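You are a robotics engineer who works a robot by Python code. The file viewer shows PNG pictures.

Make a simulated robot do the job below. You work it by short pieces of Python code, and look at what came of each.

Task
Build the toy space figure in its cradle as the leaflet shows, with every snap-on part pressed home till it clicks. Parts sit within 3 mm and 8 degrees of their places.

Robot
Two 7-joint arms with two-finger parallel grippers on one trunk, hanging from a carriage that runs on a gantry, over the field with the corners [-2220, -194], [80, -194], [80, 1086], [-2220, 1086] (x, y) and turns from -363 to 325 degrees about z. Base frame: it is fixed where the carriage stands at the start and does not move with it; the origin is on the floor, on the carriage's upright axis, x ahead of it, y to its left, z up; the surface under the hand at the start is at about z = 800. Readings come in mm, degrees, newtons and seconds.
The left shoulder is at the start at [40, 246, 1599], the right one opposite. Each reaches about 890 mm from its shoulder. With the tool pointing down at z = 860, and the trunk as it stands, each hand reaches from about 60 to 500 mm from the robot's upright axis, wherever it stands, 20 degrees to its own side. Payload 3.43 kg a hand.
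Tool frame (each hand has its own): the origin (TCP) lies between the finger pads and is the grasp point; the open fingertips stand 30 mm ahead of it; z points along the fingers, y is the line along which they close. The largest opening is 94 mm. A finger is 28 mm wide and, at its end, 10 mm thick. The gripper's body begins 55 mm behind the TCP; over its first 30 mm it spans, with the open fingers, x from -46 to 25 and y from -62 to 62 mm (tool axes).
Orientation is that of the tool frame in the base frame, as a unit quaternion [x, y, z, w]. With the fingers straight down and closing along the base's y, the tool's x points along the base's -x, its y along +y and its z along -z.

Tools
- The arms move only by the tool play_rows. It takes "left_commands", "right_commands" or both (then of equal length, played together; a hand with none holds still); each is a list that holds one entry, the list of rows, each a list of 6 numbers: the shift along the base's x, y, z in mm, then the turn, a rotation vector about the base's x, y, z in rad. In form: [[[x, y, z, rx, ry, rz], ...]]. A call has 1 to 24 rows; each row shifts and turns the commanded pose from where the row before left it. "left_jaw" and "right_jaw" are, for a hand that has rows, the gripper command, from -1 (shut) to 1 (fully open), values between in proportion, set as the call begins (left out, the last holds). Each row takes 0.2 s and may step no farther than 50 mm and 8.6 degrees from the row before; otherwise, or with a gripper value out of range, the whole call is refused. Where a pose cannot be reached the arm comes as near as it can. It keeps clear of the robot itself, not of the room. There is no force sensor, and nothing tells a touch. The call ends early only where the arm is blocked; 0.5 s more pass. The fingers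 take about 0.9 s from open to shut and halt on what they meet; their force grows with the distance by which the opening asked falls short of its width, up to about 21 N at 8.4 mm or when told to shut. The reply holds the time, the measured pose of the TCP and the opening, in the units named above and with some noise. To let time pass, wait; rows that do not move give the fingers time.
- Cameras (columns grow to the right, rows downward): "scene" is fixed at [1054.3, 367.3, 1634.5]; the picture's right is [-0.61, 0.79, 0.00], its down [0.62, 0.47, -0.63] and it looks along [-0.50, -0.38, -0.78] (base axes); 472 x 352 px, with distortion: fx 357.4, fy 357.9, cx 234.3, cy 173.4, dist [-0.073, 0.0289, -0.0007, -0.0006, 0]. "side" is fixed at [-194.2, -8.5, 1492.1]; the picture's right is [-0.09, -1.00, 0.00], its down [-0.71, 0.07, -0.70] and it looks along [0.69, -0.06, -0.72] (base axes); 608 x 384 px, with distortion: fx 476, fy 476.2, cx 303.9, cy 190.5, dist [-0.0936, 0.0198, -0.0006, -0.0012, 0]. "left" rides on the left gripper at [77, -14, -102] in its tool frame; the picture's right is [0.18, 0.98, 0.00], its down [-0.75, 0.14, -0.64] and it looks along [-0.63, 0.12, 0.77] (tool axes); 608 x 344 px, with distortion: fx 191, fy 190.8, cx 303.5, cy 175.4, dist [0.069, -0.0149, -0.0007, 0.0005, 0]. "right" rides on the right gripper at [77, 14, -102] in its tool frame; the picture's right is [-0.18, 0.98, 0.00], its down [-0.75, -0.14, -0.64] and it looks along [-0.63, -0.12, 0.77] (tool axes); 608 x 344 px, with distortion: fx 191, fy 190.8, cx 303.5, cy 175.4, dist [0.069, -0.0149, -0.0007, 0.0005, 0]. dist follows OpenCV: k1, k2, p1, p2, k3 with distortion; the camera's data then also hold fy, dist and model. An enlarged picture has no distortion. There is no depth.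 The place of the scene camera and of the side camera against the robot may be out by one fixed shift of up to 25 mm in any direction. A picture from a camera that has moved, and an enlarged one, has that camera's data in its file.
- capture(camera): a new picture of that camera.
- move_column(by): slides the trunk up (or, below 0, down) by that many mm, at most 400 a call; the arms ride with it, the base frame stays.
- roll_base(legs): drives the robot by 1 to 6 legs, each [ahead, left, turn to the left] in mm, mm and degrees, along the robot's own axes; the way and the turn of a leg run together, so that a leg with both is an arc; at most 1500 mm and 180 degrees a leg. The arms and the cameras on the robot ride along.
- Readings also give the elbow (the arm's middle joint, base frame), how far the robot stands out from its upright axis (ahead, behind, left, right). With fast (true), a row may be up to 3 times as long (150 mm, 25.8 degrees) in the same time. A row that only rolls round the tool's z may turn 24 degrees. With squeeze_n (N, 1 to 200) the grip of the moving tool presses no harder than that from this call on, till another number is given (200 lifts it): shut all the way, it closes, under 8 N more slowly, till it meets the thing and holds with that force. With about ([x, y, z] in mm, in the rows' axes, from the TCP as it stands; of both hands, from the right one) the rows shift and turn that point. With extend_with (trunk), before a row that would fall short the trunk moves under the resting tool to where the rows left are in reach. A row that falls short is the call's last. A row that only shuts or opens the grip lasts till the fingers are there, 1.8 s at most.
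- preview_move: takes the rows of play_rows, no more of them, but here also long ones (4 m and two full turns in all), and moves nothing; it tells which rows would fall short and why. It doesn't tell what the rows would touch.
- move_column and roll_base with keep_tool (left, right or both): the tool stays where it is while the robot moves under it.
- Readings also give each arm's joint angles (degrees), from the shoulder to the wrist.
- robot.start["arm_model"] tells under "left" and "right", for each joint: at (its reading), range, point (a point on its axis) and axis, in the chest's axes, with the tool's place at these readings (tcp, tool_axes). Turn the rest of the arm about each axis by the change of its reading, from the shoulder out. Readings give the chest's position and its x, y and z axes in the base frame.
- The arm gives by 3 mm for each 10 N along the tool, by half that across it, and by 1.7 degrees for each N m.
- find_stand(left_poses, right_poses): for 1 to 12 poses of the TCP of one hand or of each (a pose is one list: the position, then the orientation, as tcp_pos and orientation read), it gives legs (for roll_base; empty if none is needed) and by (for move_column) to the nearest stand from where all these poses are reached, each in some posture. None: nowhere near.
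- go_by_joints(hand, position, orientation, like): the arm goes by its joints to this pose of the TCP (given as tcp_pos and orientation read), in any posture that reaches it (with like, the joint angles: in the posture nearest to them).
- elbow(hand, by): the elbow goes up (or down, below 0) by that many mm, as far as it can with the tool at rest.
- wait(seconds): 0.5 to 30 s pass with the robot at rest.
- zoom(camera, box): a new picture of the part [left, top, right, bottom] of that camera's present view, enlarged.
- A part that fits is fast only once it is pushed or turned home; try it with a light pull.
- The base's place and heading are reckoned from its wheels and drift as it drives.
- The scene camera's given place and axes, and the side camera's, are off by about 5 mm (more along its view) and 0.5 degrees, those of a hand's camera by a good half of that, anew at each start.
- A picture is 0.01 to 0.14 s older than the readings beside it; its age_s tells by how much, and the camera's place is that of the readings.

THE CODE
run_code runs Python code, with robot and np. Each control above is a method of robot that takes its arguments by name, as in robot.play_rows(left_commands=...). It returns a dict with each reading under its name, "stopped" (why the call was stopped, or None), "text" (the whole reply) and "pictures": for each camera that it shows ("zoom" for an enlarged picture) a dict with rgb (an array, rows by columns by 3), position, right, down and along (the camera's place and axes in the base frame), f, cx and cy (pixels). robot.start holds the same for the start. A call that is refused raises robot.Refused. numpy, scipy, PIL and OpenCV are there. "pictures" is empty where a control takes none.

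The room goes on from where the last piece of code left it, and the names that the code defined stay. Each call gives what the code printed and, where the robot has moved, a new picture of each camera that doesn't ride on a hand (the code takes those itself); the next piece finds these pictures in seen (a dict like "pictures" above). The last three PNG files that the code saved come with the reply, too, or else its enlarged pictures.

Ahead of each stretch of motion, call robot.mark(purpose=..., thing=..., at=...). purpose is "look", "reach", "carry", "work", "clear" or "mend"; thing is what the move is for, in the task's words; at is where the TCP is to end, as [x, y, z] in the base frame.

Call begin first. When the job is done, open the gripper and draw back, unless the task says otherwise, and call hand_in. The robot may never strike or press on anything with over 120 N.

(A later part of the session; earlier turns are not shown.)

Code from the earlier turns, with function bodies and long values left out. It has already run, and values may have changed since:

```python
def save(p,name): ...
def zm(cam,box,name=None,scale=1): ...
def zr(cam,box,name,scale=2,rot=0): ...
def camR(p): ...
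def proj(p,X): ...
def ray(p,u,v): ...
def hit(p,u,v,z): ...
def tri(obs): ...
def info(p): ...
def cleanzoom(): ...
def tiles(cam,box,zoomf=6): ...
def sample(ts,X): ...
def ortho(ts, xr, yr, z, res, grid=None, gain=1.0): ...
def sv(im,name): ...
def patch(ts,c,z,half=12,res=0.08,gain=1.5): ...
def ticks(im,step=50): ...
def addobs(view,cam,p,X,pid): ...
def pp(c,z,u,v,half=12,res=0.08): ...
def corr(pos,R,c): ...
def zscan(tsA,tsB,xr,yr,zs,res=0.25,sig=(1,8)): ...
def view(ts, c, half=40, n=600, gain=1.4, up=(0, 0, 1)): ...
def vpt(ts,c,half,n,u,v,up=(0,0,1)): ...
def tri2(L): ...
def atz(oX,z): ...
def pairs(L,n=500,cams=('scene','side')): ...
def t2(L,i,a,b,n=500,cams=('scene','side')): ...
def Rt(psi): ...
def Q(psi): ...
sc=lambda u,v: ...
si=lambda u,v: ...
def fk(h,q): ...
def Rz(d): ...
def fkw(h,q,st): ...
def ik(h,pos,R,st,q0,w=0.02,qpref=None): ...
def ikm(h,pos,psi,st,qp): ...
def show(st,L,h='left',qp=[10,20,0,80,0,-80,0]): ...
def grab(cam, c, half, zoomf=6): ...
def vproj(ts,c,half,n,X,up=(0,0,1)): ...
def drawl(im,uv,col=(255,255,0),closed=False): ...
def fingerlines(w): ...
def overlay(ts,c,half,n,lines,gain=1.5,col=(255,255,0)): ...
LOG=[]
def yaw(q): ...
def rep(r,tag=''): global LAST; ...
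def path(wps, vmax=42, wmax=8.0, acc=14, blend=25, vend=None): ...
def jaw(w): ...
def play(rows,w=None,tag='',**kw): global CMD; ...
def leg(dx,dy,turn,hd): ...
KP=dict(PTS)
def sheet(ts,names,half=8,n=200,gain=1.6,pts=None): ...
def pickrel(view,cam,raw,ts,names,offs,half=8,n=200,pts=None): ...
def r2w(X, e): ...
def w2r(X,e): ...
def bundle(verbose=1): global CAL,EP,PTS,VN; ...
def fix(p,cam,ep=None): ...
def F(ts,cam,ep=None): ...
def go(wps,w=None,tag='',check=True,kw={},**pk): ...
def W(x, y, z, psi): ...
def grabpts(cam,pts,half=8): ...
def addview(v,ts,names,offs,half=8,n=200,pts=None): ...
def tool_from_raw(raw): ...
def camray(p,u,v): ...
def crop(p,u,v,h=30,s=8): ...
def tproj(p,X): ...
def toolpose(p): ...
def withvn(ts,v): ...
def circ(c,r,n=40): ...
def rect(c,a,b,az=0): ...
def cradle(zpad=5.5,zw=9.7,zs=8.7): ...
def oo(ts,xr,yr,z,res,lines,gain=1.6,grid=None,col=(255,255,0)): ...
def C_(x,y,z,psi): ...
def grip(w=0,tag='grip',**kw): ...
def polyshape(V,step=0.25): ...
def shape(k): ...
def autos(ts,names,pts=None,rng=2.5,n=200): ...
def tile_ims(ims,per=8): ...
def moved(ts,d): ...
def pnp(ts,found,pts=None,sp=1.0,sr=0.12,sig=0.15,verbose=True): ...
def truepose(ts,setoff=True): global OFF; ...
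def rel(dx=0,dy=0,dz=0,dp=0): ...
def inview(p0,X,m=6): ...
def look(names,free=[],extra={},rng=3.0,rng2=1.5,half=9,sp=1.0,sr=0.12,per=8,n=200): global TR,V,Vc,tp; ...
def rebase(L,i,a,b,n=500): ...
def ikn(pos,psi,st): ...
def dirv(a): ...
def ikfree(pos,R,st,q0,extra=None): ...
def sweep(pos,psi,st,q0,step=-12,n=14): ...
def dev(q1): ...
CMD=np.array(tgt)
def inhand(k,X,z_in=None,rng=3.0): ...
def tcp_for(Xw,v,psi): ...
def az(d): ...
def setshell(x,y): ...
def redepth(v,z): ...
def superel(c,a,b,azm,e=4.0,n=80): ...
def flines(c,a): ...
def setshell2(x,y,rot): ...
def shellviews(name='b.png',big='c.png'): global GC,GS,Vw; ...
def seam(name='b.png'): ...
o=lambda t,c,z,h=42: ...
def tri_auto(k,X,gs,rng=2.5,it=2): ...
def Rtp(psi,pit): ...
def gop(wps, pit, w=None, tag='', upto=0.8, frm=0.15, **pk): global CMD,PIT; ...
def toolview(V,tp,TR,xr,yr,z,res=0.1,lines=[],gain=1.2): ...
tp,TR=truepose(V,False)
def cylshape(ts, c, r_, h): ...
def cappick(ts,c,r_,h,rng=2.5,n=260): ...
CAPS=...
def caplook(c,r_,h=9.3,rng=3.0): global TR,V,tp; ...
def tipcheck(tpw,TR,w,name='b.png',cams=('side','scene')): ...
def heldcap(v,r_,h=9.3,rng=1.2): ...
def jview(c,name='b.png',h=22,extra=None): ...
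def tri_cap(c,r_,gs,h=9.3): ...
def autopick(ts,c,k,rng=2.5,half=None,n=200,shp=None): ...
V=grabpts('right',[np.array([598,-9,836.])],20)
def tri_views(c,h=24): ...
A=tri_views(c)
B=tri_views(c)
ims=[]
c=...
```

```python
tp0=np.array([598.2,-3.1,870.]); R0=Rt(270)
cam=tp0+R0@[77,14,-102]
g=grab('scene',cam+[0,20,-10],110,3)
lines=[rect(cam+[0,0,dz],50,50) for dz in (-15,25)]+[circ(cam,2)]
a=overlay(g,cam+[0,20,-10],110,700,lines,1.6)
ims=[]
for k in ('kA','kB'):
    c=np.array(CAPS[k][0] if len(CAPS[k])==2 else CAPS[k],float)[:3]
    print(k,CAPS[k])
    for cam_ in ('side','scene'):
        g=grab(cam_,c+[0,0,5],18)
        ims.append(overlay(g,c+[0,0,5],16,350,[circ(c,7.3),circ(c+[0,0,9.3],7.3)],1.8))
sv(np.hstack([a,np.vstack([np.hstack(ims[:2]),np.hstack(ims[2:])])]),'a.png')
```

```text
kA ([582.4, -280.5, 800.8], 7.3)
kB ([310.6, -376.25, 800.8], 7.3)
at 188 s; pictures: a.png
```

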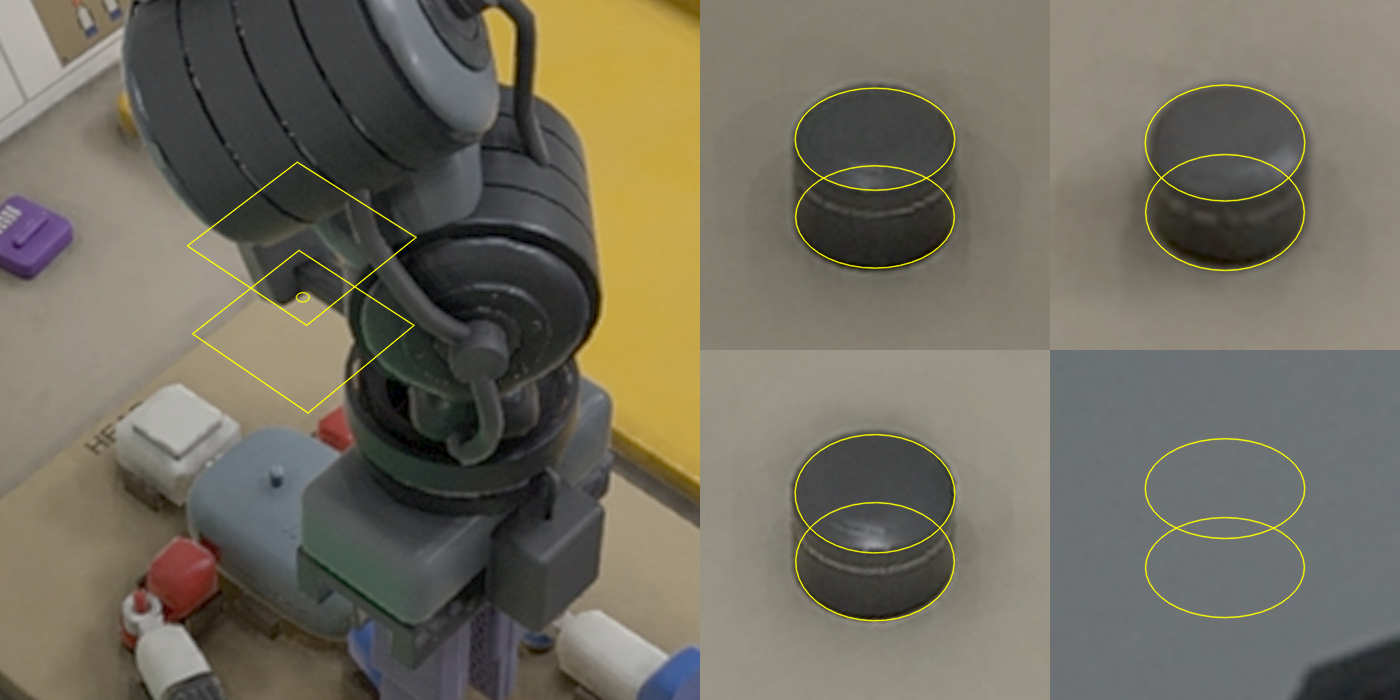

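```python
robot.mark(purpose='clear',thing='orange cap',at=[598.2,-3.1,897])
play([[-0.2,-0.3,-1.8,0,0,0],[-0.1,-0.2,-1.7,0,0,0]],tag='down')
grip(28,'open')
OFF=np.array([-0.7,-1.0,0.3,-0.1])
kA=np.array(CAPS['kA'][0]); psi=310
T=tcp_for(kA,np.array([-6.5,0,35.0]),psi); print(T)
robot.mark(purpose='reach',thing='black cap',at=[float(x) for x in T])
go([rel(dz=34),C_(T[0],T[1],902,psi),C_(T[0],T[1],T[2]+17,psi)],tag='hover kA',blend=14)
X,v,im=caplook(kA,7.3)
sv(np.hstack([im,view(V,kA+[0,0,5],25,260,1.6)]),'a.png')
```

```text
down t 188.8 stop None tcp [598.5, -4.0, 867.2] psi -89.92 tilt [ 0. -0.] w 17.0 | cmd [597.07  -4.12 867.14 269.9 ] 
    q [11.1, 50.1, -42.8, 79.7, -55.1, -33.5, 43.5] elb [504.9, -239.5, 1274.2] chest [78.0, 29.1, 1499.8] hd 45.3 L [356.5, 399.0, 968.7]
open t 189.8 stop None tcp [598.7, -4.0, 867.3] psi -89.92 tilt [ 0.   -0.16] w 27.9 | cmd [597.07  -4.12 867.14 269.9 ] 
    q [11.1, 50.1, -42.8, 79.7, -55.2, -33.5, 43.6] elb [504.6, -237.6, 1275.1] chest [78.1, 29.1, 1499.8] hd 45.3 L [356.5, 399.1, 968.7]
[ 586.57811946 -285.47928888  835.8       ]
hover kA t 192.6 stop None tcp [584.3, -285.8, 852.6] psi -49.80 tilt [-0.15 -0.06] w 27.9 | cmd [ 585.88 -286.48  853.1   309.9 ] 
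    q [-15.9, 74.5, -50.7, 79.3, -22.2, -5.0, -3.4] elb [503.1, -348.9, 1386.8] chest [78.0, 29.1, 1499.8] hd 45.3 L [356.5, 399.1, 968.6]
true tcp [ 585.27 -285.93  852.45] psi 310.22 tilt [-0.1  -0.01] OFF [ 0.61 -0.55  0.65 -0.32]
zt 852.62 seen at [ 0.8  -0.68  0.  ] in hand [-4.91 -1.57 51.82]
Traceback (most recent call last):
  File "code120", line 11, in <module>
    sv(np.hstack([im,view(V,kA+[0,0,5],25,260,1.6)]),'a.png')
       ~~~~~~~~~^^^^^^^^^^^^^^^^^^^^^^^^^^^^^^^^^^^^
ValueError: all the input array dimensions except for the concatenation axis must match exactly, but along dimension 0, the array at index 0 has size 300 and the array at index 1 has size 260
at 193 s; pictures: scene, side, 1063_zoom.png
```

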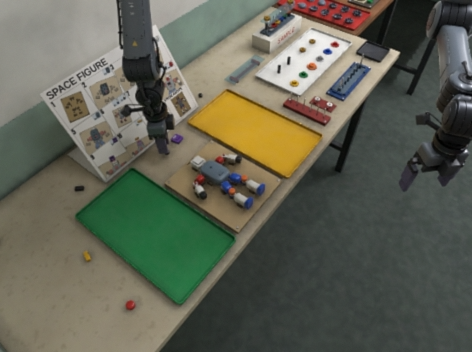

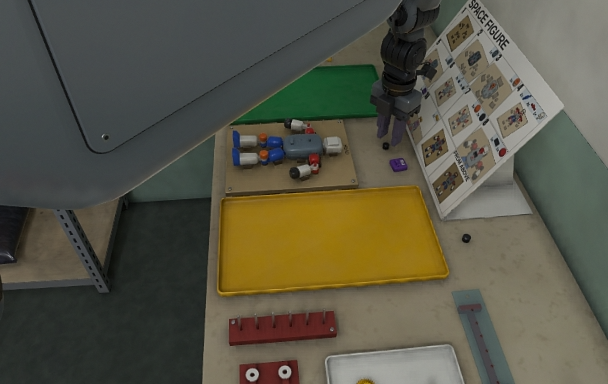

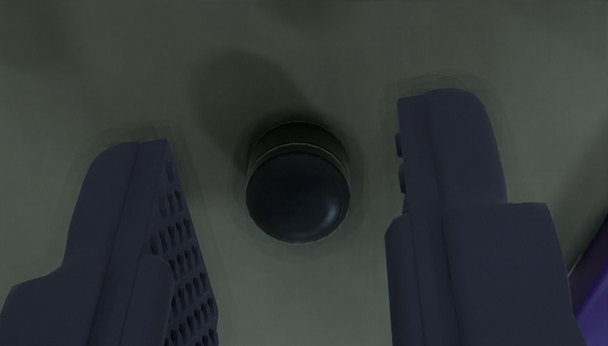

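```python
d=TR@np.array([v[0]+6.5,v[1],0])
go([[CMD[0]+0.8*d[0],CMD[1]+0.8*d[1],835.8+0.4,CMD[3]]],tag='down',acc=8)
grip(0,'grip')
X,v,im=caplook(tp+TR@[0,0,0]*0+ (np.array(LAST['right_tcp_pos'])+Rt(310)@[-6.5,0,35])-tp,7.3) if False else caplook(kA+[0.5,-0.4,0],7.3)
vk=v.copy()
ims=[view(grab(k,kA+[0,0,8],24),kA+[0,0,8],22,300,1.7) for k in('side','scene')]
sv(np.hstack([im]+ims),'a.png')
```

```text
down t 193.6 stop None tcp [586.8, -285.5, 836.1] psi -49.80 tilt [-0.15 -0.06] w 27.9 | cmd [ 587.66 -286.64  836.2   309.9 ] 
    q [-14.0, 71.2, -51.0, 74.9, -23.2, -4.3, -5.8] elb [493.9, -341.3, 1365.5] chest [78.0, 29.1, 1499.8] hd 45.3 L [356.4, 399.1, 968.7]
grip t 194.3 stop None tcp [588.1, -286.2, 836.6] psi -49.80 tilt [-0.15 -0.06] w 13.9 | cmd [ 587.66 -286.64  836.2   309.9 ] 
    q [-14.0, 71.2, -51.0, 74.8, -23.2, -4.1, -5.9] elb [493.9, -341.3, 1365.5] chest [78.1, 29.1, 1499.8] hd 45.3 L [356.5, 399.0, 968.7]
true tcp [ 588.68 -286.67  837.06] psi 310.28 tilt [-0.17  0.04] OFF [-1.02  0.03 -0.86 -0.38]
zt 836.52 seen at [0.64 0.22 0.  ] in hand [-7.810e+00 -2.000e-02  3.574e+01]
at 194 s; pictures: scene, side, a.png
```

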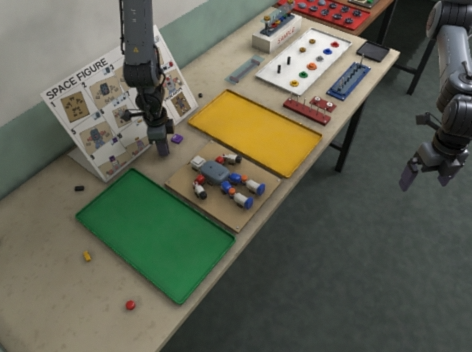

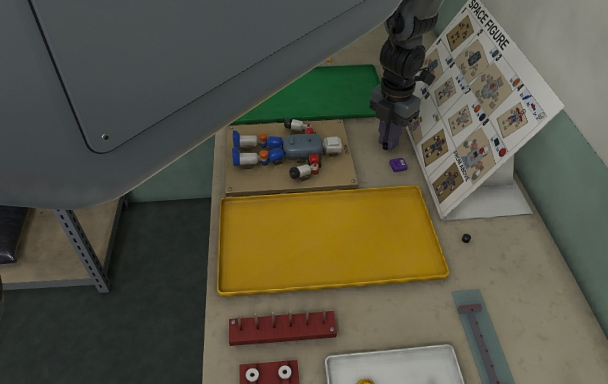

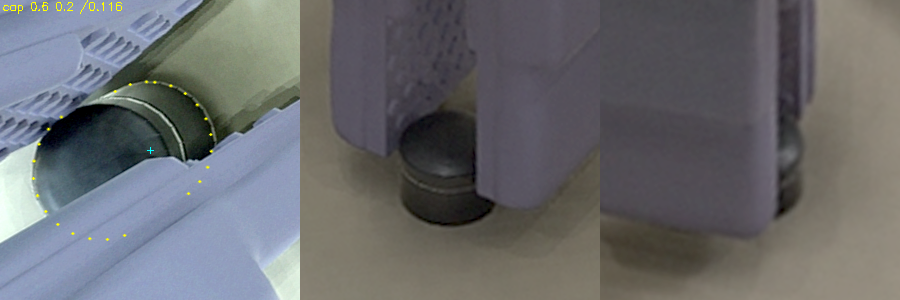

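```python
psi=310; OFF=np.array([-0.7,-0.8,0.2,-0.3])
tip=KP['tip3']
T=tcp_for([tip[0],tip[1],842.5],vk,psi); print(T)
robot.mark(purpose='carry',thing='black cap',at=[float(T[0]),float(T[1]),868.4])
go([rel(dz=45),C_(T[0],T[1]-6,T[2]+14,psi),C_(*T,psi)],tag='hover tip3',blend=14,vend=9)
f1,f2=look(['screw0','screw1','screw2','screw3','tip2'],free=['tip3'])
X,im,ts=heldcap(vk,7.3)
jview(np.array([tip[0],tip[1],840.]))
```

```text
[ 639.31344132 -118.1329433   878.23933608]
hover tip3 t 196.5 stop None tcp [638.9, -118.4, 878.5] psi -50.31 tilt [-0.1   0.05] w 13.5 | cmd [ 638.61 -118.93  878.44  309.7 ] 
    q [6.5, 64.7, -47.5, 80.0, -46.8, -18.4, 0.6] elb [519.2, -294.7, 1335.9] chest [78.0, 29.1, 1499.5] hd 45.3 L [356.5, 399.2, 968.7]
true tcp [ 637.29 -119.33  878.55] psi 309.85 tilt [-0.13  0.05] OFF [ 1.33  0.4  -0.11 -0.15]
pnp shift [-0.65  2.31  1.88] turn [-0.2  -0.47  0.11] res {'screw0': 1.18, 'screw1': 0.31, 'screw2': 1.68, 'screw3': 0.14, 'tip2': 1.94}
true tcp [ 637.34 -117.45  879.88] psi 309.96 tilt [ 0.34 -0.15] OFF [ 1.27 -1.48 -1.44 -0.26]
tip3 [ 634.33 -113.52  838.99] moved [ 0.02 -1.38]
cap world [ 632.41 -111.73  844.1 ] in hand [-7.76  0.21 35.74]
at 196 s; pictures: scene, side, a.png, b.png
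```

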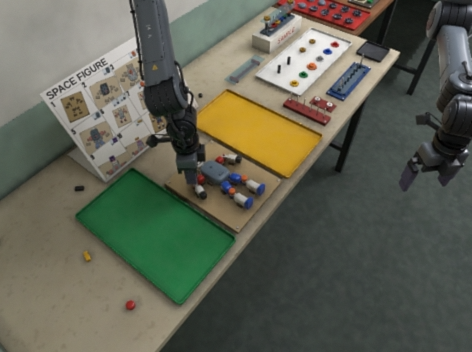

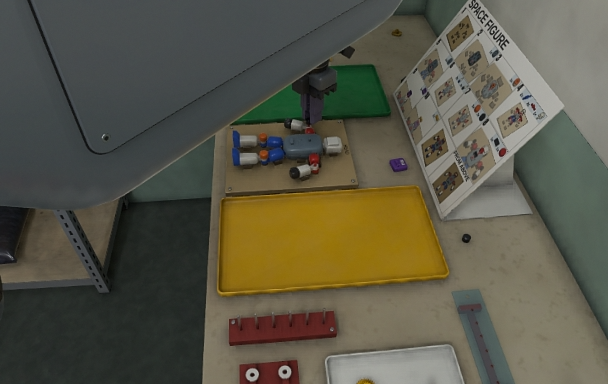

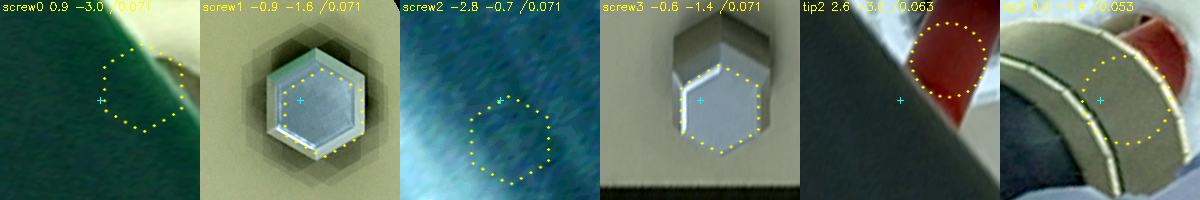

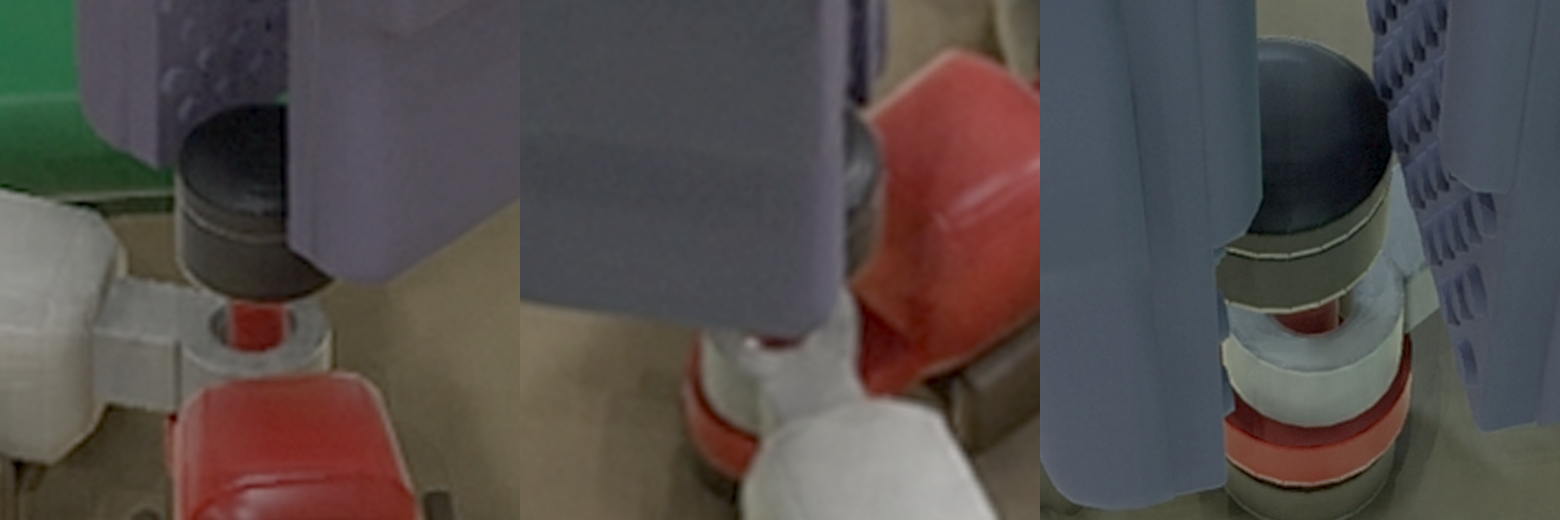

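```python
f1,f2=look(['screw1','screw3'],sp=1.0,sr=0.08)
X,im,ts=heldcap(vk,7.3)
def cyl(c,r_,h): return [circ(c,r_),circ(np.array(c)+[0,0,h],r_)]
c=np.array([tip[0],tip[1],840.])
L=cyl(X,7.3,6)+[circ(tip-[0,0,6.5],2.35),circ(tip-[0,0,6.5],6.45),circ(tip-[0,0,14.3],7.9)]
G=[grab('side',c,20),grab('scene',c,20),ts]
sv(np.hstack([overlay(g,c,18,520,L,1.6) for g in G]),'b.png')
```

```text
true tcp [ 637.29 -119.33  878.55] psi 309.85 tilt [-0.13  0.05] OFF [ 1.33  0.4  -0.11 -0.15]
pnp shift [0.85 1.52 0.26] turn [ 0.02 -0.01  0.05] res {'screw1': 0.07, 'screw3': 0.04}
true tcp [ 638.09 -117.8   878.83] psi 309.90 tilt [-0.13  0.07] OFF [ 0.52 -1.13 -0.39 -0.2 ]
cap world [ 632.92 -111.92  843.11] in hand [-7.75  0.16 35.74]
at 196 s; pictures: a.png, b.png
```

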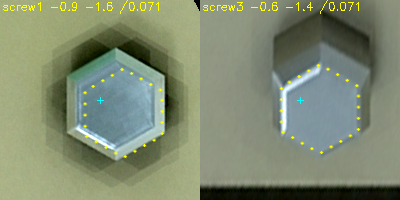

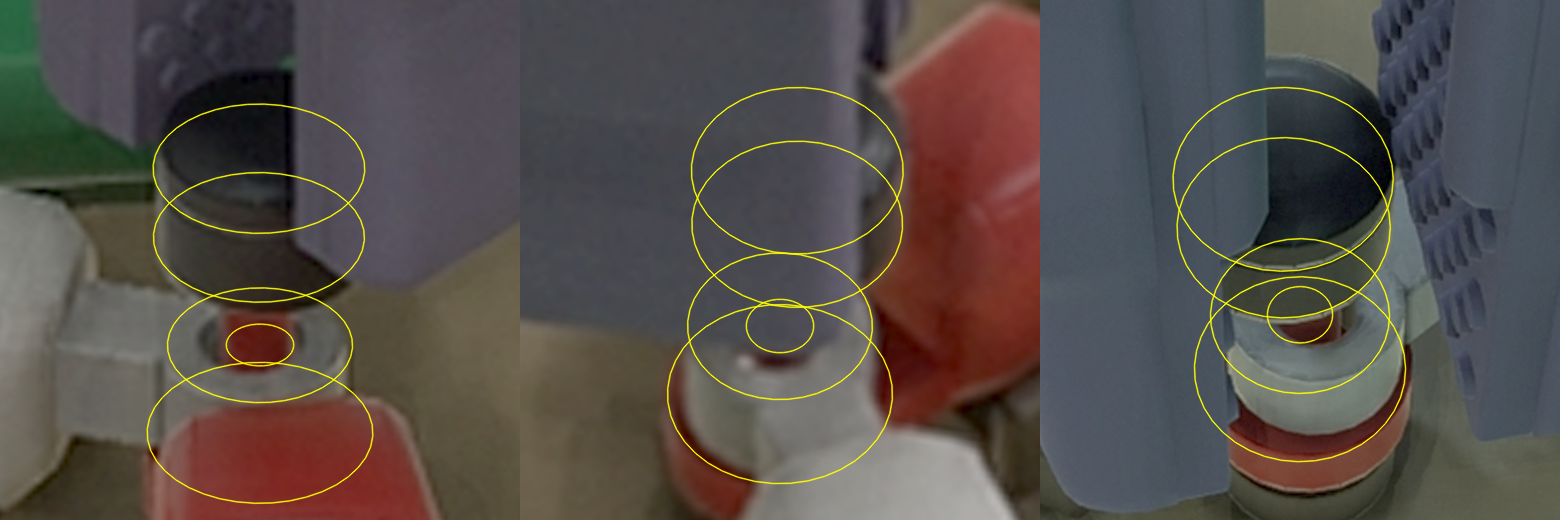

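```python
play([[1.2,-0.1,-1.5,0,0,0],[0,0,-1.5,0,0,0]],tag='corr')
f1,f2=look(['screw1','screw3'],sp=1.0,sr=0.08)
X,im,ts=heldcap(vk,7.3)
L=cyl(X,7.3,6)+[circ(tip-[0,0,6.5],2.35),circ(tip-[0,0,6.5],6.45),circ(tip-[0,0,14.3],7.9)]
G=[grab('side',c,20),grab('scene',c,20),ts]
sv(np.hstack([overlay(g,c,18,520,L,1.6) for g in G]),'b.png')
```

```text
corr t 197.3 stop None tcp [639.4, -119.2, 876.5] psi -50.21 tilt [-0.1   0.05] w 13.5 | cmd [ 639.81 -119.03  875.44  309.7 ] 
    q [6.7, 64.2, -47.6, 79.2, -46.7, -18.3, 0.1] elb [517.9, -294.6, 1337.4] chest [78.0, 29.1, 1499.5] hd 45.3 L [356.5, 399.0, 968.6]
true tcp [ 638.64 -118.65  875.45] psi 309.76 tilt [-0.22  0.  ] OFF [ 1.17 -0.39 -0.01 -0.06]
pnp shift [ 0.34  0.74 -0.19] turn [ 0.01 -0.01 -0.04] res {'screw1': 0.02, 'screw3': 0.04}
true tcp [ 639.05 -117.86  875.27] psi 309.72 tilt [-0.21  0.02] OFF [ 0.76 -1.17  0.17 -0.02]
cap world [ 633.83 -111.99  839.55] in hand [-7.76  0.18 35.74]
at 197 s; pictures: scene, side, a.png, b.png
```

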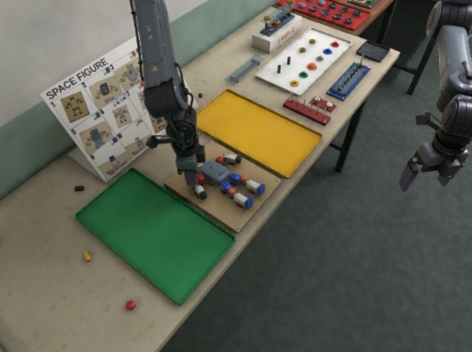

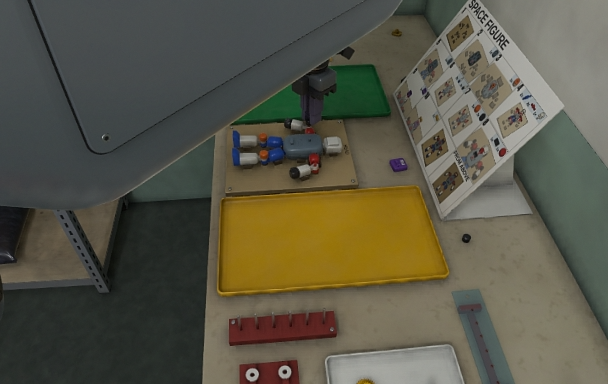

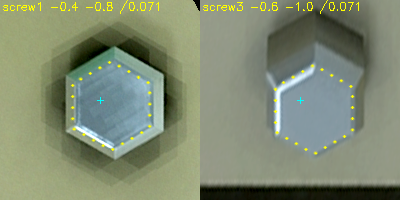

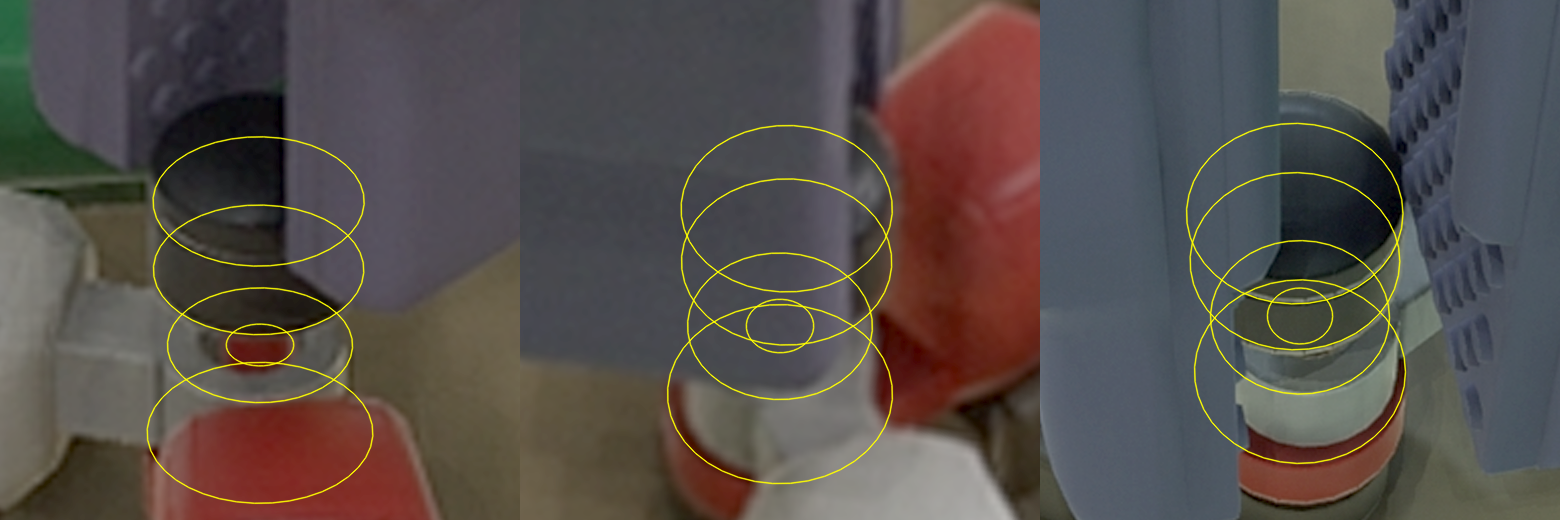

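```python
play([[0.3,-0.1,-1.7,0,0,0],[0,0,-1.8,0,0,0],[0,0,-1.8,0,0,0],[0,0,-1.5,0,0,0]],tag='seat')
f1,f2=look(['screw1','screw3'],sp=1.0,sr=0.08)
X,im,ts=heldcap(vk,7.3)
L=cyl(X,7.3,6)+[circ(tip-[0,0,14.3],7.9)]
G=[grab('side',c,20),grab('scene',c,20),ts]
sv(np.hstack([overlay(g,c,18,520,L,1.6) for g in G]),'b.png')
```

```text
seat t 198.4 stop None tcp [641.8, -119.7, 870.1] psi -50.21 tilt [-0.26 -0.01] w 13.5 | cmd [ 640.11 -119.13  868.64  309.7 ] 
    q [7.0, 63.2, -47.9, 77.6, -46.3, -18.1, -0.9] elb [517.6, -292.1, 1328.6] chest [78.1, 29.1, 1499.6] hd 45.3 L [356.6, 399.1, 968.7]
true tcp [ 641.43 -119.07  870.57] psi 309.79 tilt [-0.21  0.11] OFF [-1.32 -0.06 -1.93 -0.09]
pnp shift [-1.15  1.08 -1.  ] turn [ 0.02 -0.01 -0.06] res {'screw1': 0.05, 'screw3': 0.05}
true tcp [ 640.36 -117.92  869.59] psi 309.72 tilt [-0.2   0.12] OFF [-0.25 -1.21 -0.95 -0.02]
cap world [ 635.14 -112.04  833.88] in hand [-7.72  0.21 35.74]
at 198 s; pictures: scene, side, a.png, b.png
```

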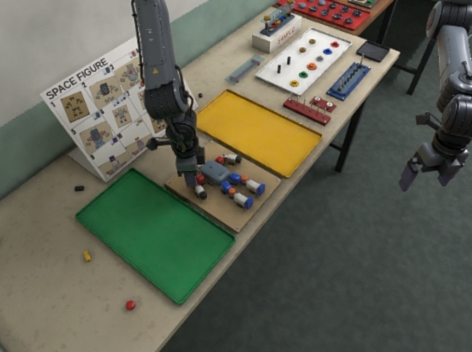

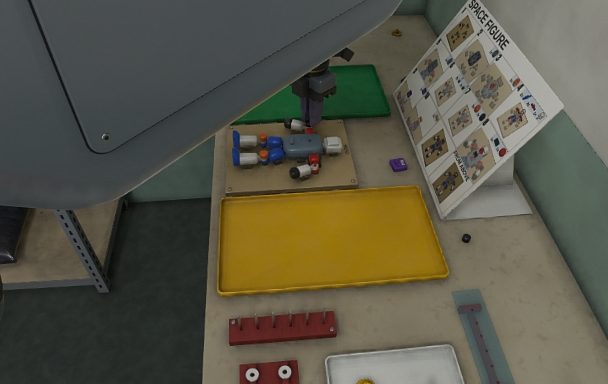

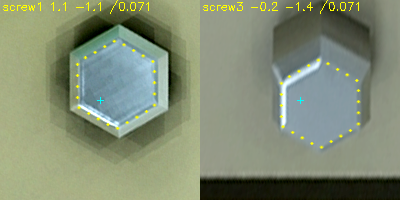

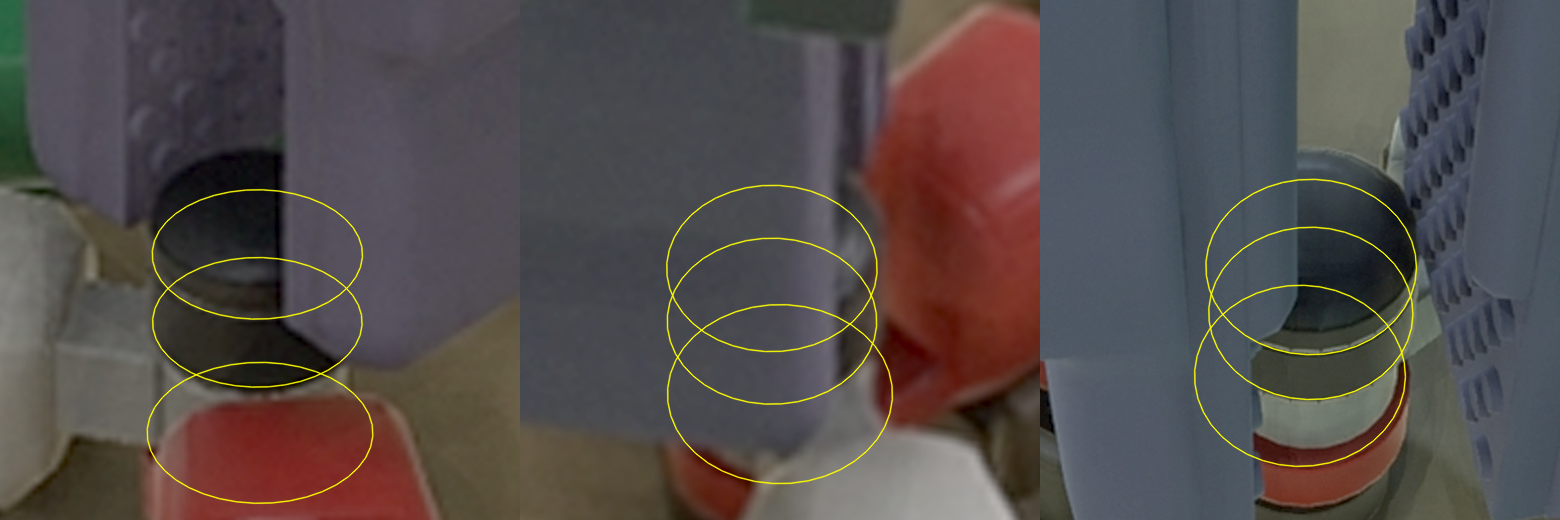

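```python
robot.mark(purpose='work',thing='black cap (press home)',at=[640,-118,868.4])
play([[-0.4,0,-2,0,0,0],[0,0,-2,0,0,0],[0,0,-2,0,0,0],[0,0,0,0,0,0]],tag='press')
f1,f2=look(['screw1','screw3'],sp=1.0,sr=0.08)
X,im,ts=heldcap(vk,7.3)
L=cyl(X,7.3,6)+[circ(tip-[0,0,14.3],7.9)]
G=[grab('side',c,20),grab('scene',c,20),ts]
PRESS=np.hstack([overlay(g,c,18,520,L,1.6) for g in G]); sv(PRESS,'b.png')
```

```text
press t 199.3 stop None tcp [640.7, -117.7, 868.3] psi -50.31 tilt [-0.41  0.19] w 13.5 | cmd [ 639.71 -119.13  862.64  309.7 ] 
    q [7.3, 62.9, -47.9, 77.0, -46.4, -17.7, -1.2] elb [518.1, -291.3, 1327.8] chest [78.6, 28.8, 1499.7] hd 45.3 L [357.6, 398.9, 968.9]
true tcp [ 641.32 -116.9   868.12] psi 309.75 tilt [-0.41  0.19] OFF [-1.61 -2.23 -5.48 -0.05]
pnp shift [-0.26 -0.82  0.34] turn [-0.01  0.01  0.02] res {'screw3': 0.01}
true tcp [ 641.02 -117.75  868.46] psi 309.77 tilt [-0.42  0.18] OFF [-1.3  -1.38 -5.82 -0.07]
cap world [ 635.89 -111.77  832.78] in hand [-7.620e+00 -2.000e-02  3.574e+01]
at 199 s; pictures: scene, side, a.png, b.png
```

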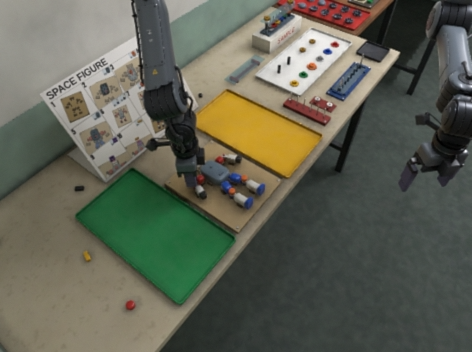

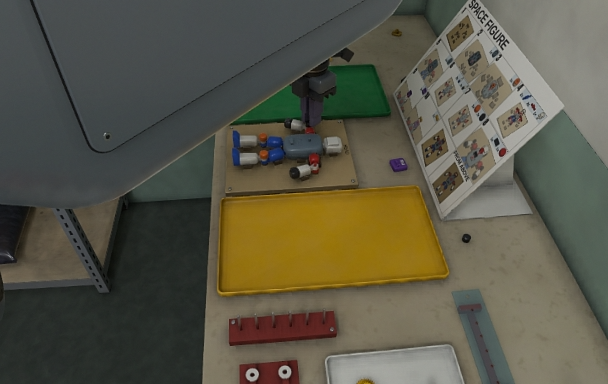

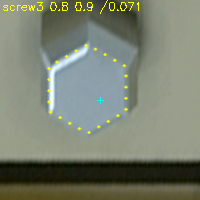

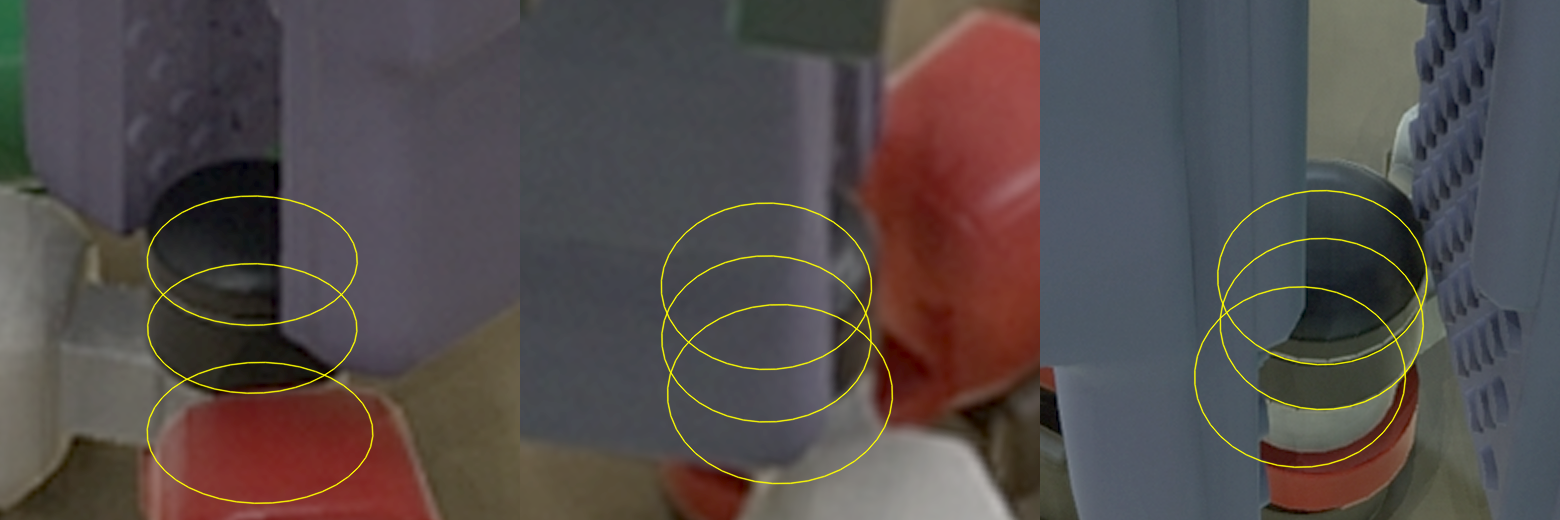

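```python
robot.mark(purpose='work',thing='black cap (light pull)',at=[639.5,-118,871])
play([[-0.2,0,2.2,0,0,0],[-0.2,0,2.2,0,0,0],[-0.1,0,2.2,0,0,0],[0,0,2.2,0,0,0]],tag='pull')
f1,f2=look(['screw1','screw3'],sp=1.0,sr=0.08)
X,im,ts=heldcap(vk,7.3)
L=cyl(X,7.3,6)+[circ(tip-[0,0,14.3],7.9)]
G=[grab('side',c,20),grab('scene',c,20),ts]
sv(np.vstack([PRESS,np.hstack([overlay(g,c,18,520,L,1.6) for g in G])]),'b.png')
```

```text
pull t 200.4 stop None tcp [640.0, -119.0, 870.9] psi -50.16 tilt [-0.15 -0.06] w 13.5 | cmd [ 639.21 -119.13  871.44  309.7 ] 
    q [6.8, 63.5, -47.8, 78.3, -46.3, -18.3, -0.5] elb [519.0, -296.3, 1331.7] chest [78.1, 29.1, 1499.4] hd 45.3 L [356.6, 399.7, 968.9]
true tcp [ 638.61 -118.73  871.4 ] psi 309.84 tilt [-0.02  0.16] OFF [ 0.61 -0.4   0.04 -0.14]
pnp shift [0.15 1.21 0.12] turn [ 0.02  0.   -0.08] res {'screw1': 0.04, 'screw3': 0.06}
true tcp [ 638.85 -117.44  871.54] psi 309.76 tilt [-0.02  0.18] OFF [ 0.36 -1.7  -0.1  -0.06]
cap world [ 633.67 -111.51  835.82] in hand [-7.78  0.26 35.74]
at 200 s; pictures: scene, side, a.png, b.png
```

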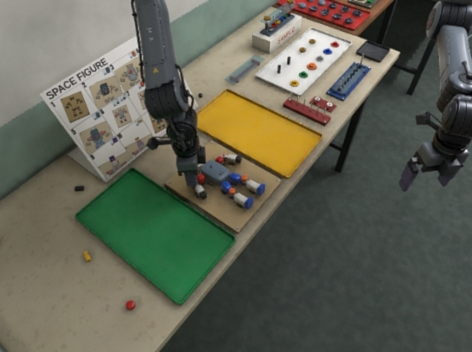

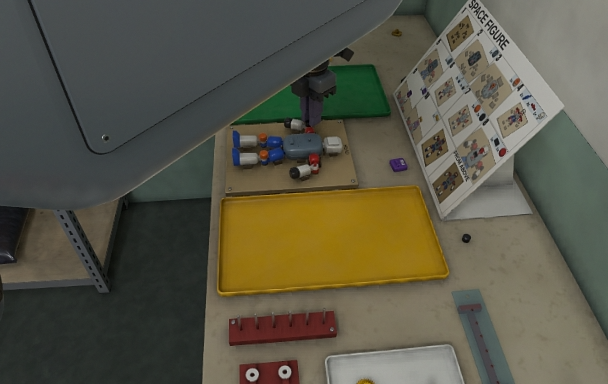

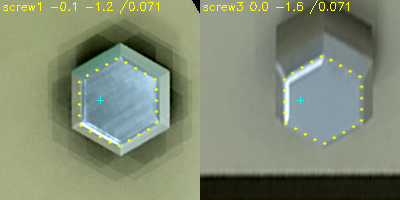

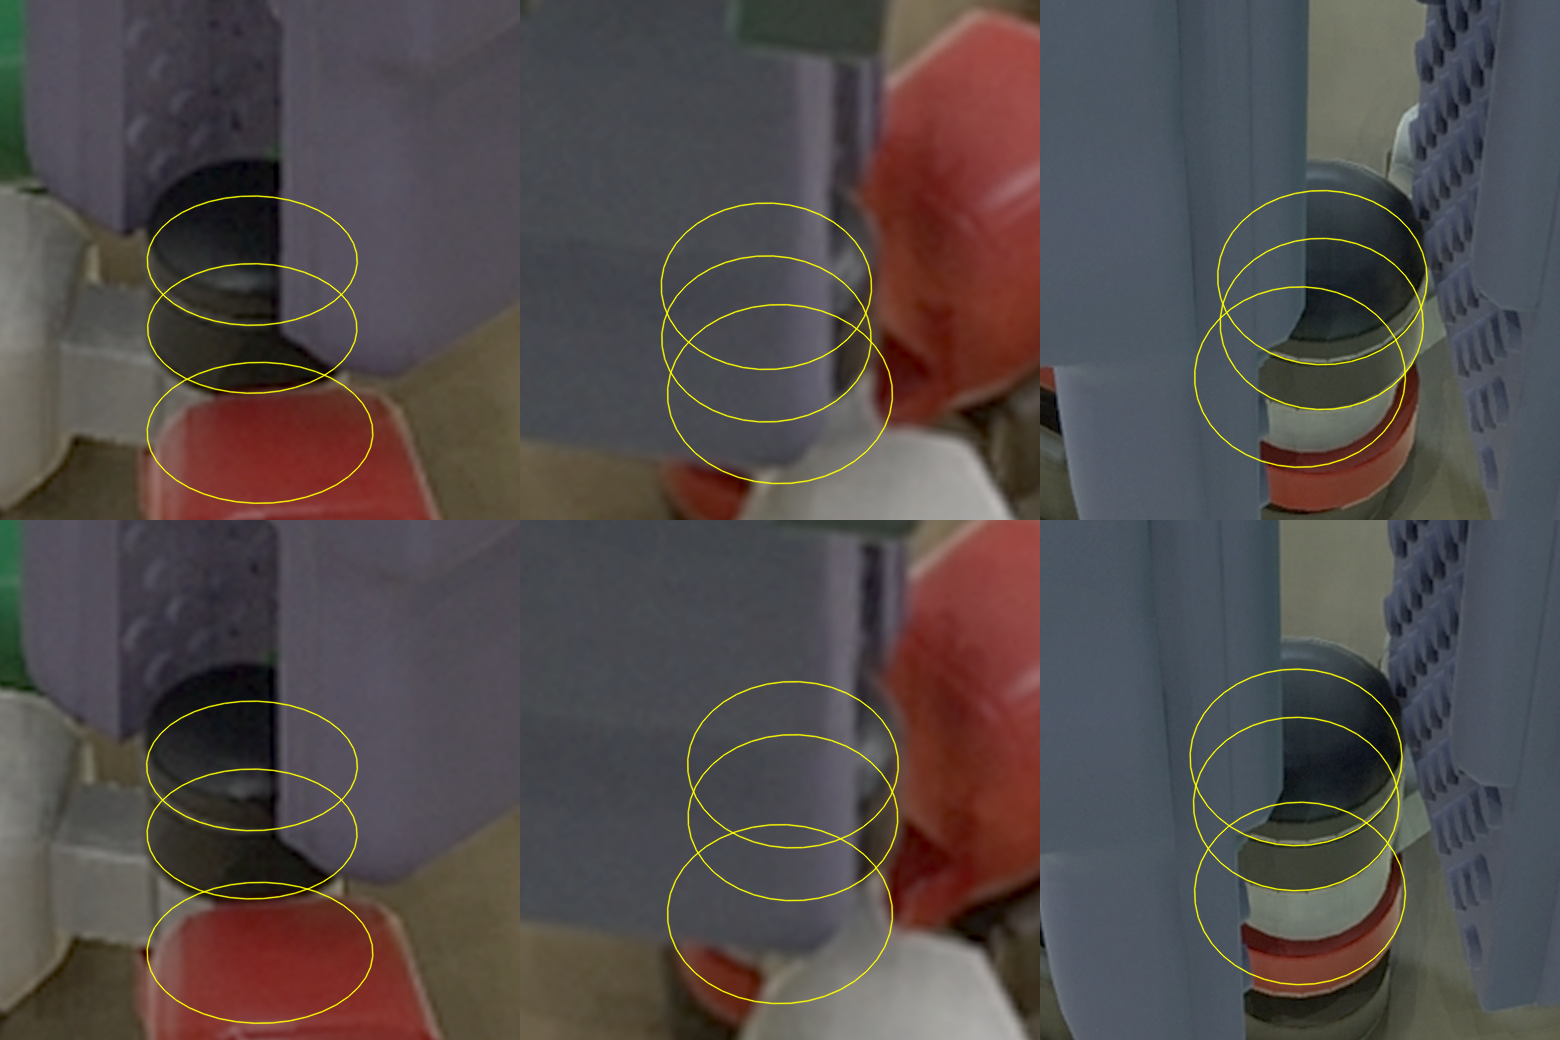

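```python
print(robot.start['arm_model']['right'])
for t,r in LOG:
    if 'right_elbow' in r and (r['right_tcp_pos'][1]<-230 or r['right_tcp_pos'][0]<330): print(t,r['right_tcp_pos'],round(yaw(r['right_orientation'])),r['right_elbow'],r['chest position'],r['right_joint angles'])
```

```text
{'at': [4.71, 0.92, 9.48, 94.43, 0.82, -99.22, -10.33], 'range': [[-66.0, 170.0], [-23.0, 147.0], [-147.0, 147.0], [2.0, 144.0], [-84.0, 84.0], [-115.0, 115.0], [-172.0, 172.0]], 'point': [[40.0, -173.2, 0.0], [40.0, -246.2, 0.0], [48.3, -247.8, -101.3], [98.5, -256.8, -335.0], [379.0, -303.8, -320.5], [454.9, -317.6, -308.0], [454.9, -317.6, -363.0]], 'axis': [[0.0, -1.0, 0.0], [-0.9966, 0.0, -0.0821], [0.082, -0.0161, -0.9965], [-0.1655, -0.9862, 0.0023], [0.1577, -0.0287, -0.9871], [-0.1794, -0.9838, 0.0], [0.0, 0.0, -1.0]], 'slides': [False, False, False, False, False, False, False], 'tcp': [454.9, -317.6, -498.0], 'tool_axes': [[-1.0, 0.0001, 0.0], [0.0001, 1.0, 0.0], [0.0, 0.0, -1.0]]}
to spool [817.8, -291.2, 867.2] 90 [487.8, -174.5, 1061.9] [77.7, 29.5, 1323.8] [17.6, 29.4, 52.1, 60.6, 35.5, -95.4, 42.3]
down [816.4, -294.1, 847.8] 90 [489.2, -167.2, 1061.1] [77.5, 29.5, 1323.8] [18.6, 29.0, 53.9, 57.3, 34.4, -91.6, 41.9]
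grip [816.7, -294.0, 848.0] 90 [489.2, -167.2, 1061.1] [77.7, 29.5, 1323.8] [18.6, 29.0, 53.9, 57.3, 34.4, -91.6, 41.9]
joints [305.7, 30.0, 916.5] 119 [148.8, -252.1, 1217.9] [76.7, 29.4, 1500.5] [-38.4, 2.5, -25.4, 114.3, 49.7, -71.9, 79.8]
down [305.2, 33.3, 846.5] 119 [116.2, -201.6, 1219.6] [76.7, 29.4, 1500.4] [-37.6, -8.5, -12.5, 101.0, 31.3, -61.5, 83.0]
grip [305.3, 33.5, 846.6] 120 [116.2, -201.6, 1219.6] [76.8, 29.4, 1500.4] [-37.6, -8.3, -12.6, 101.0, 31.2, -61.5, 82.8]
to tB [255.0, -65.2, 867.0] 114 [61.3, -260.8, 1288.0] [76.8, 29.4, 1500.9] [-55.9, -8.6, -6.2, 111.1, 17.2, -54.1, 93.6]
down [254.3, -64.0, 846.1] 114 [65.0, -253.9, 1278.9] [76.8, 29.4, 1500.9] [-53.6, -9.2, -5.0, 106.6, 15.6, -52.0, 94.4]
grip [254.4, -63.9, 846.1] 114 [65.8, -252.6, 1277.6] [76.8, 29.4, 1500.9] [-53.6, -9.2, -5.0, 106.6, 15.6, -52.0, 94.4]
to uB [334.3, -271.4, 863.2] -161 [80.2, -296.1, 1288.6] [76.7, 29.4, 1500.3] [-56.4, -5.6, 36.0, 102.9, -38.5, -43.9, 29.2]
down [334.3, -272.5, 844.2] -161 [89.6, -293.1, 1282.3] [76.8, 29.5, 1500.3] [-54.7, -4.9, 34.6, 99.1, -35.5, -42.8, 26.9]
grip [334.4, -272.5, 844.3] -161 [87.7, -289.9, 1283.0] [76.8, 29.4, 1500.3] [-54.6, -5.0, 34.8, 99.1, -35.6, -42.8, 27.3]
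to fB [172.2, -218.8, 858.4] -135 [337.7, -394.1, 1314.4] [77.7, 31.1, 1500.0] [-42.7, 48.6, -65.1, 104.1, 30.9, -41.4, 51.5]
down [173.1, -216.9, 840.2] -136 [331.0, -383.5, 1298.9] [77.7, 31.1, 1499.9] [-41.5, 46.5, -64.2, 100.2, 28.3, -40.0, 53.4]
grip [173.1, -217.0, 840.1] -136 [331.0, -383.5, 1298.9] [77.8, 31.0, 1499.9] [-41.5, 46.5, -64.2, 100.2, 28.3, -40.0, 53.4]
to oB [419.4, -269.3, 854.7] -90 [476.0, -371.9, 1387.9] [77.8, 31.0, 1499.8] [-30.4, 73.8, -55.3, 99.4, -3.5, -23.3, 37.5]
down [417.4, -271.7, 838.8] -90 [470.2, -370.8, 1377.3] [77.7, 31.0, 1499.8] [-29.5, 71.1, -55.4, 96.1, -4.0, -22.5, 36.1]
grip [417.4, -271.8, 838.7] -90 [470.2, -370.8, 1377.3] [77.8, 31.0, 1499.8] [-29.5, 71.0, -55.4, 96.0, -4.0, -22.5, 36.1]
to oA [528.7, -244.7, 850.3] -90 [487.4, -356.9, 1379.0] [77.8, 31.0, 1499.4] [-20.8, 72.9, -47.6, 89.4, -20.8, -15.4, 38.8]
down [529.3, -242.6, 835.4] -90 [485.5, -352.3, 1363.7] [77.7, 31.0, 1499.4] [-19.4, 70.2, -47.8, 86.3, -21.4, -15.3, 37.0]
grip [529.3, -242.6, 835.4] -90 [485.5, -352.3, 1363.7] [77.8, 31.0, 1499.4] [-19.4, 70.2, -47.8, 86.4, -21.4, -15.3, 37.0]
hover kA [584.3, -285.8, 852.6] -50 [503.1, -348.9, 1386.8] [78.0, 29.1, 1499.8] [-15.9, 74.5, -50.7, 79.3, -22.2, -5.0, -3.4]
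down [586.8, -285.5, 836.1] -50 [493.9, -341.3, 1365.5] [78.0, 29.1, 1499.8] [-14.0, 71.2, -51.0, 74.9, -23.2, -4.3, -5.8]
grip [588.1, -286.2, 836.6] -50 [493.9, -341.3, 1365.5] [78.1, 29.1, 1499.8] [-14.0, 71.2, -51.0, 74.8, -23.2, -4.1, -5.9]
at 200 s; pictures: none, as the robot has not moved
```

```python
def boxl(tp_,R_,xr,yr,zr):
    P=np.array([[x,y,z] for z in zr for x,y in ((xr[0],yr[0]),(xr[1],yr[0]),(xr[1],yr[1]),(xr[0],yr[1]))],float)@R_.T+tp_
    return [P[[0,1,2,3,0]],P[[4,5,6,7,4]]]+[P[[i,i+4]] for i in range(4)]
cc=tp+[0,0,90]
Gs=grab('scene',cc,125,3); Gd=grab('side',cc,125,3)
L=boxl(tp,TR,(-46,25),(-62,62),(-55,-85))
L2=boxl(tp,TR,(-60,-30),(-17,17),(-80,-120))
ims=[]
for g in (Gs,Gd):
    im=overlay(g,cc,125,760,L,1.8)
    for l in L2: drawl(im,vproj(g,cc,125,760,l),(0,255,255))
    ims.append(im)
sv(np.hstack(ims),'a.png')
```

```text
at 200 s; pictures: a.png
```

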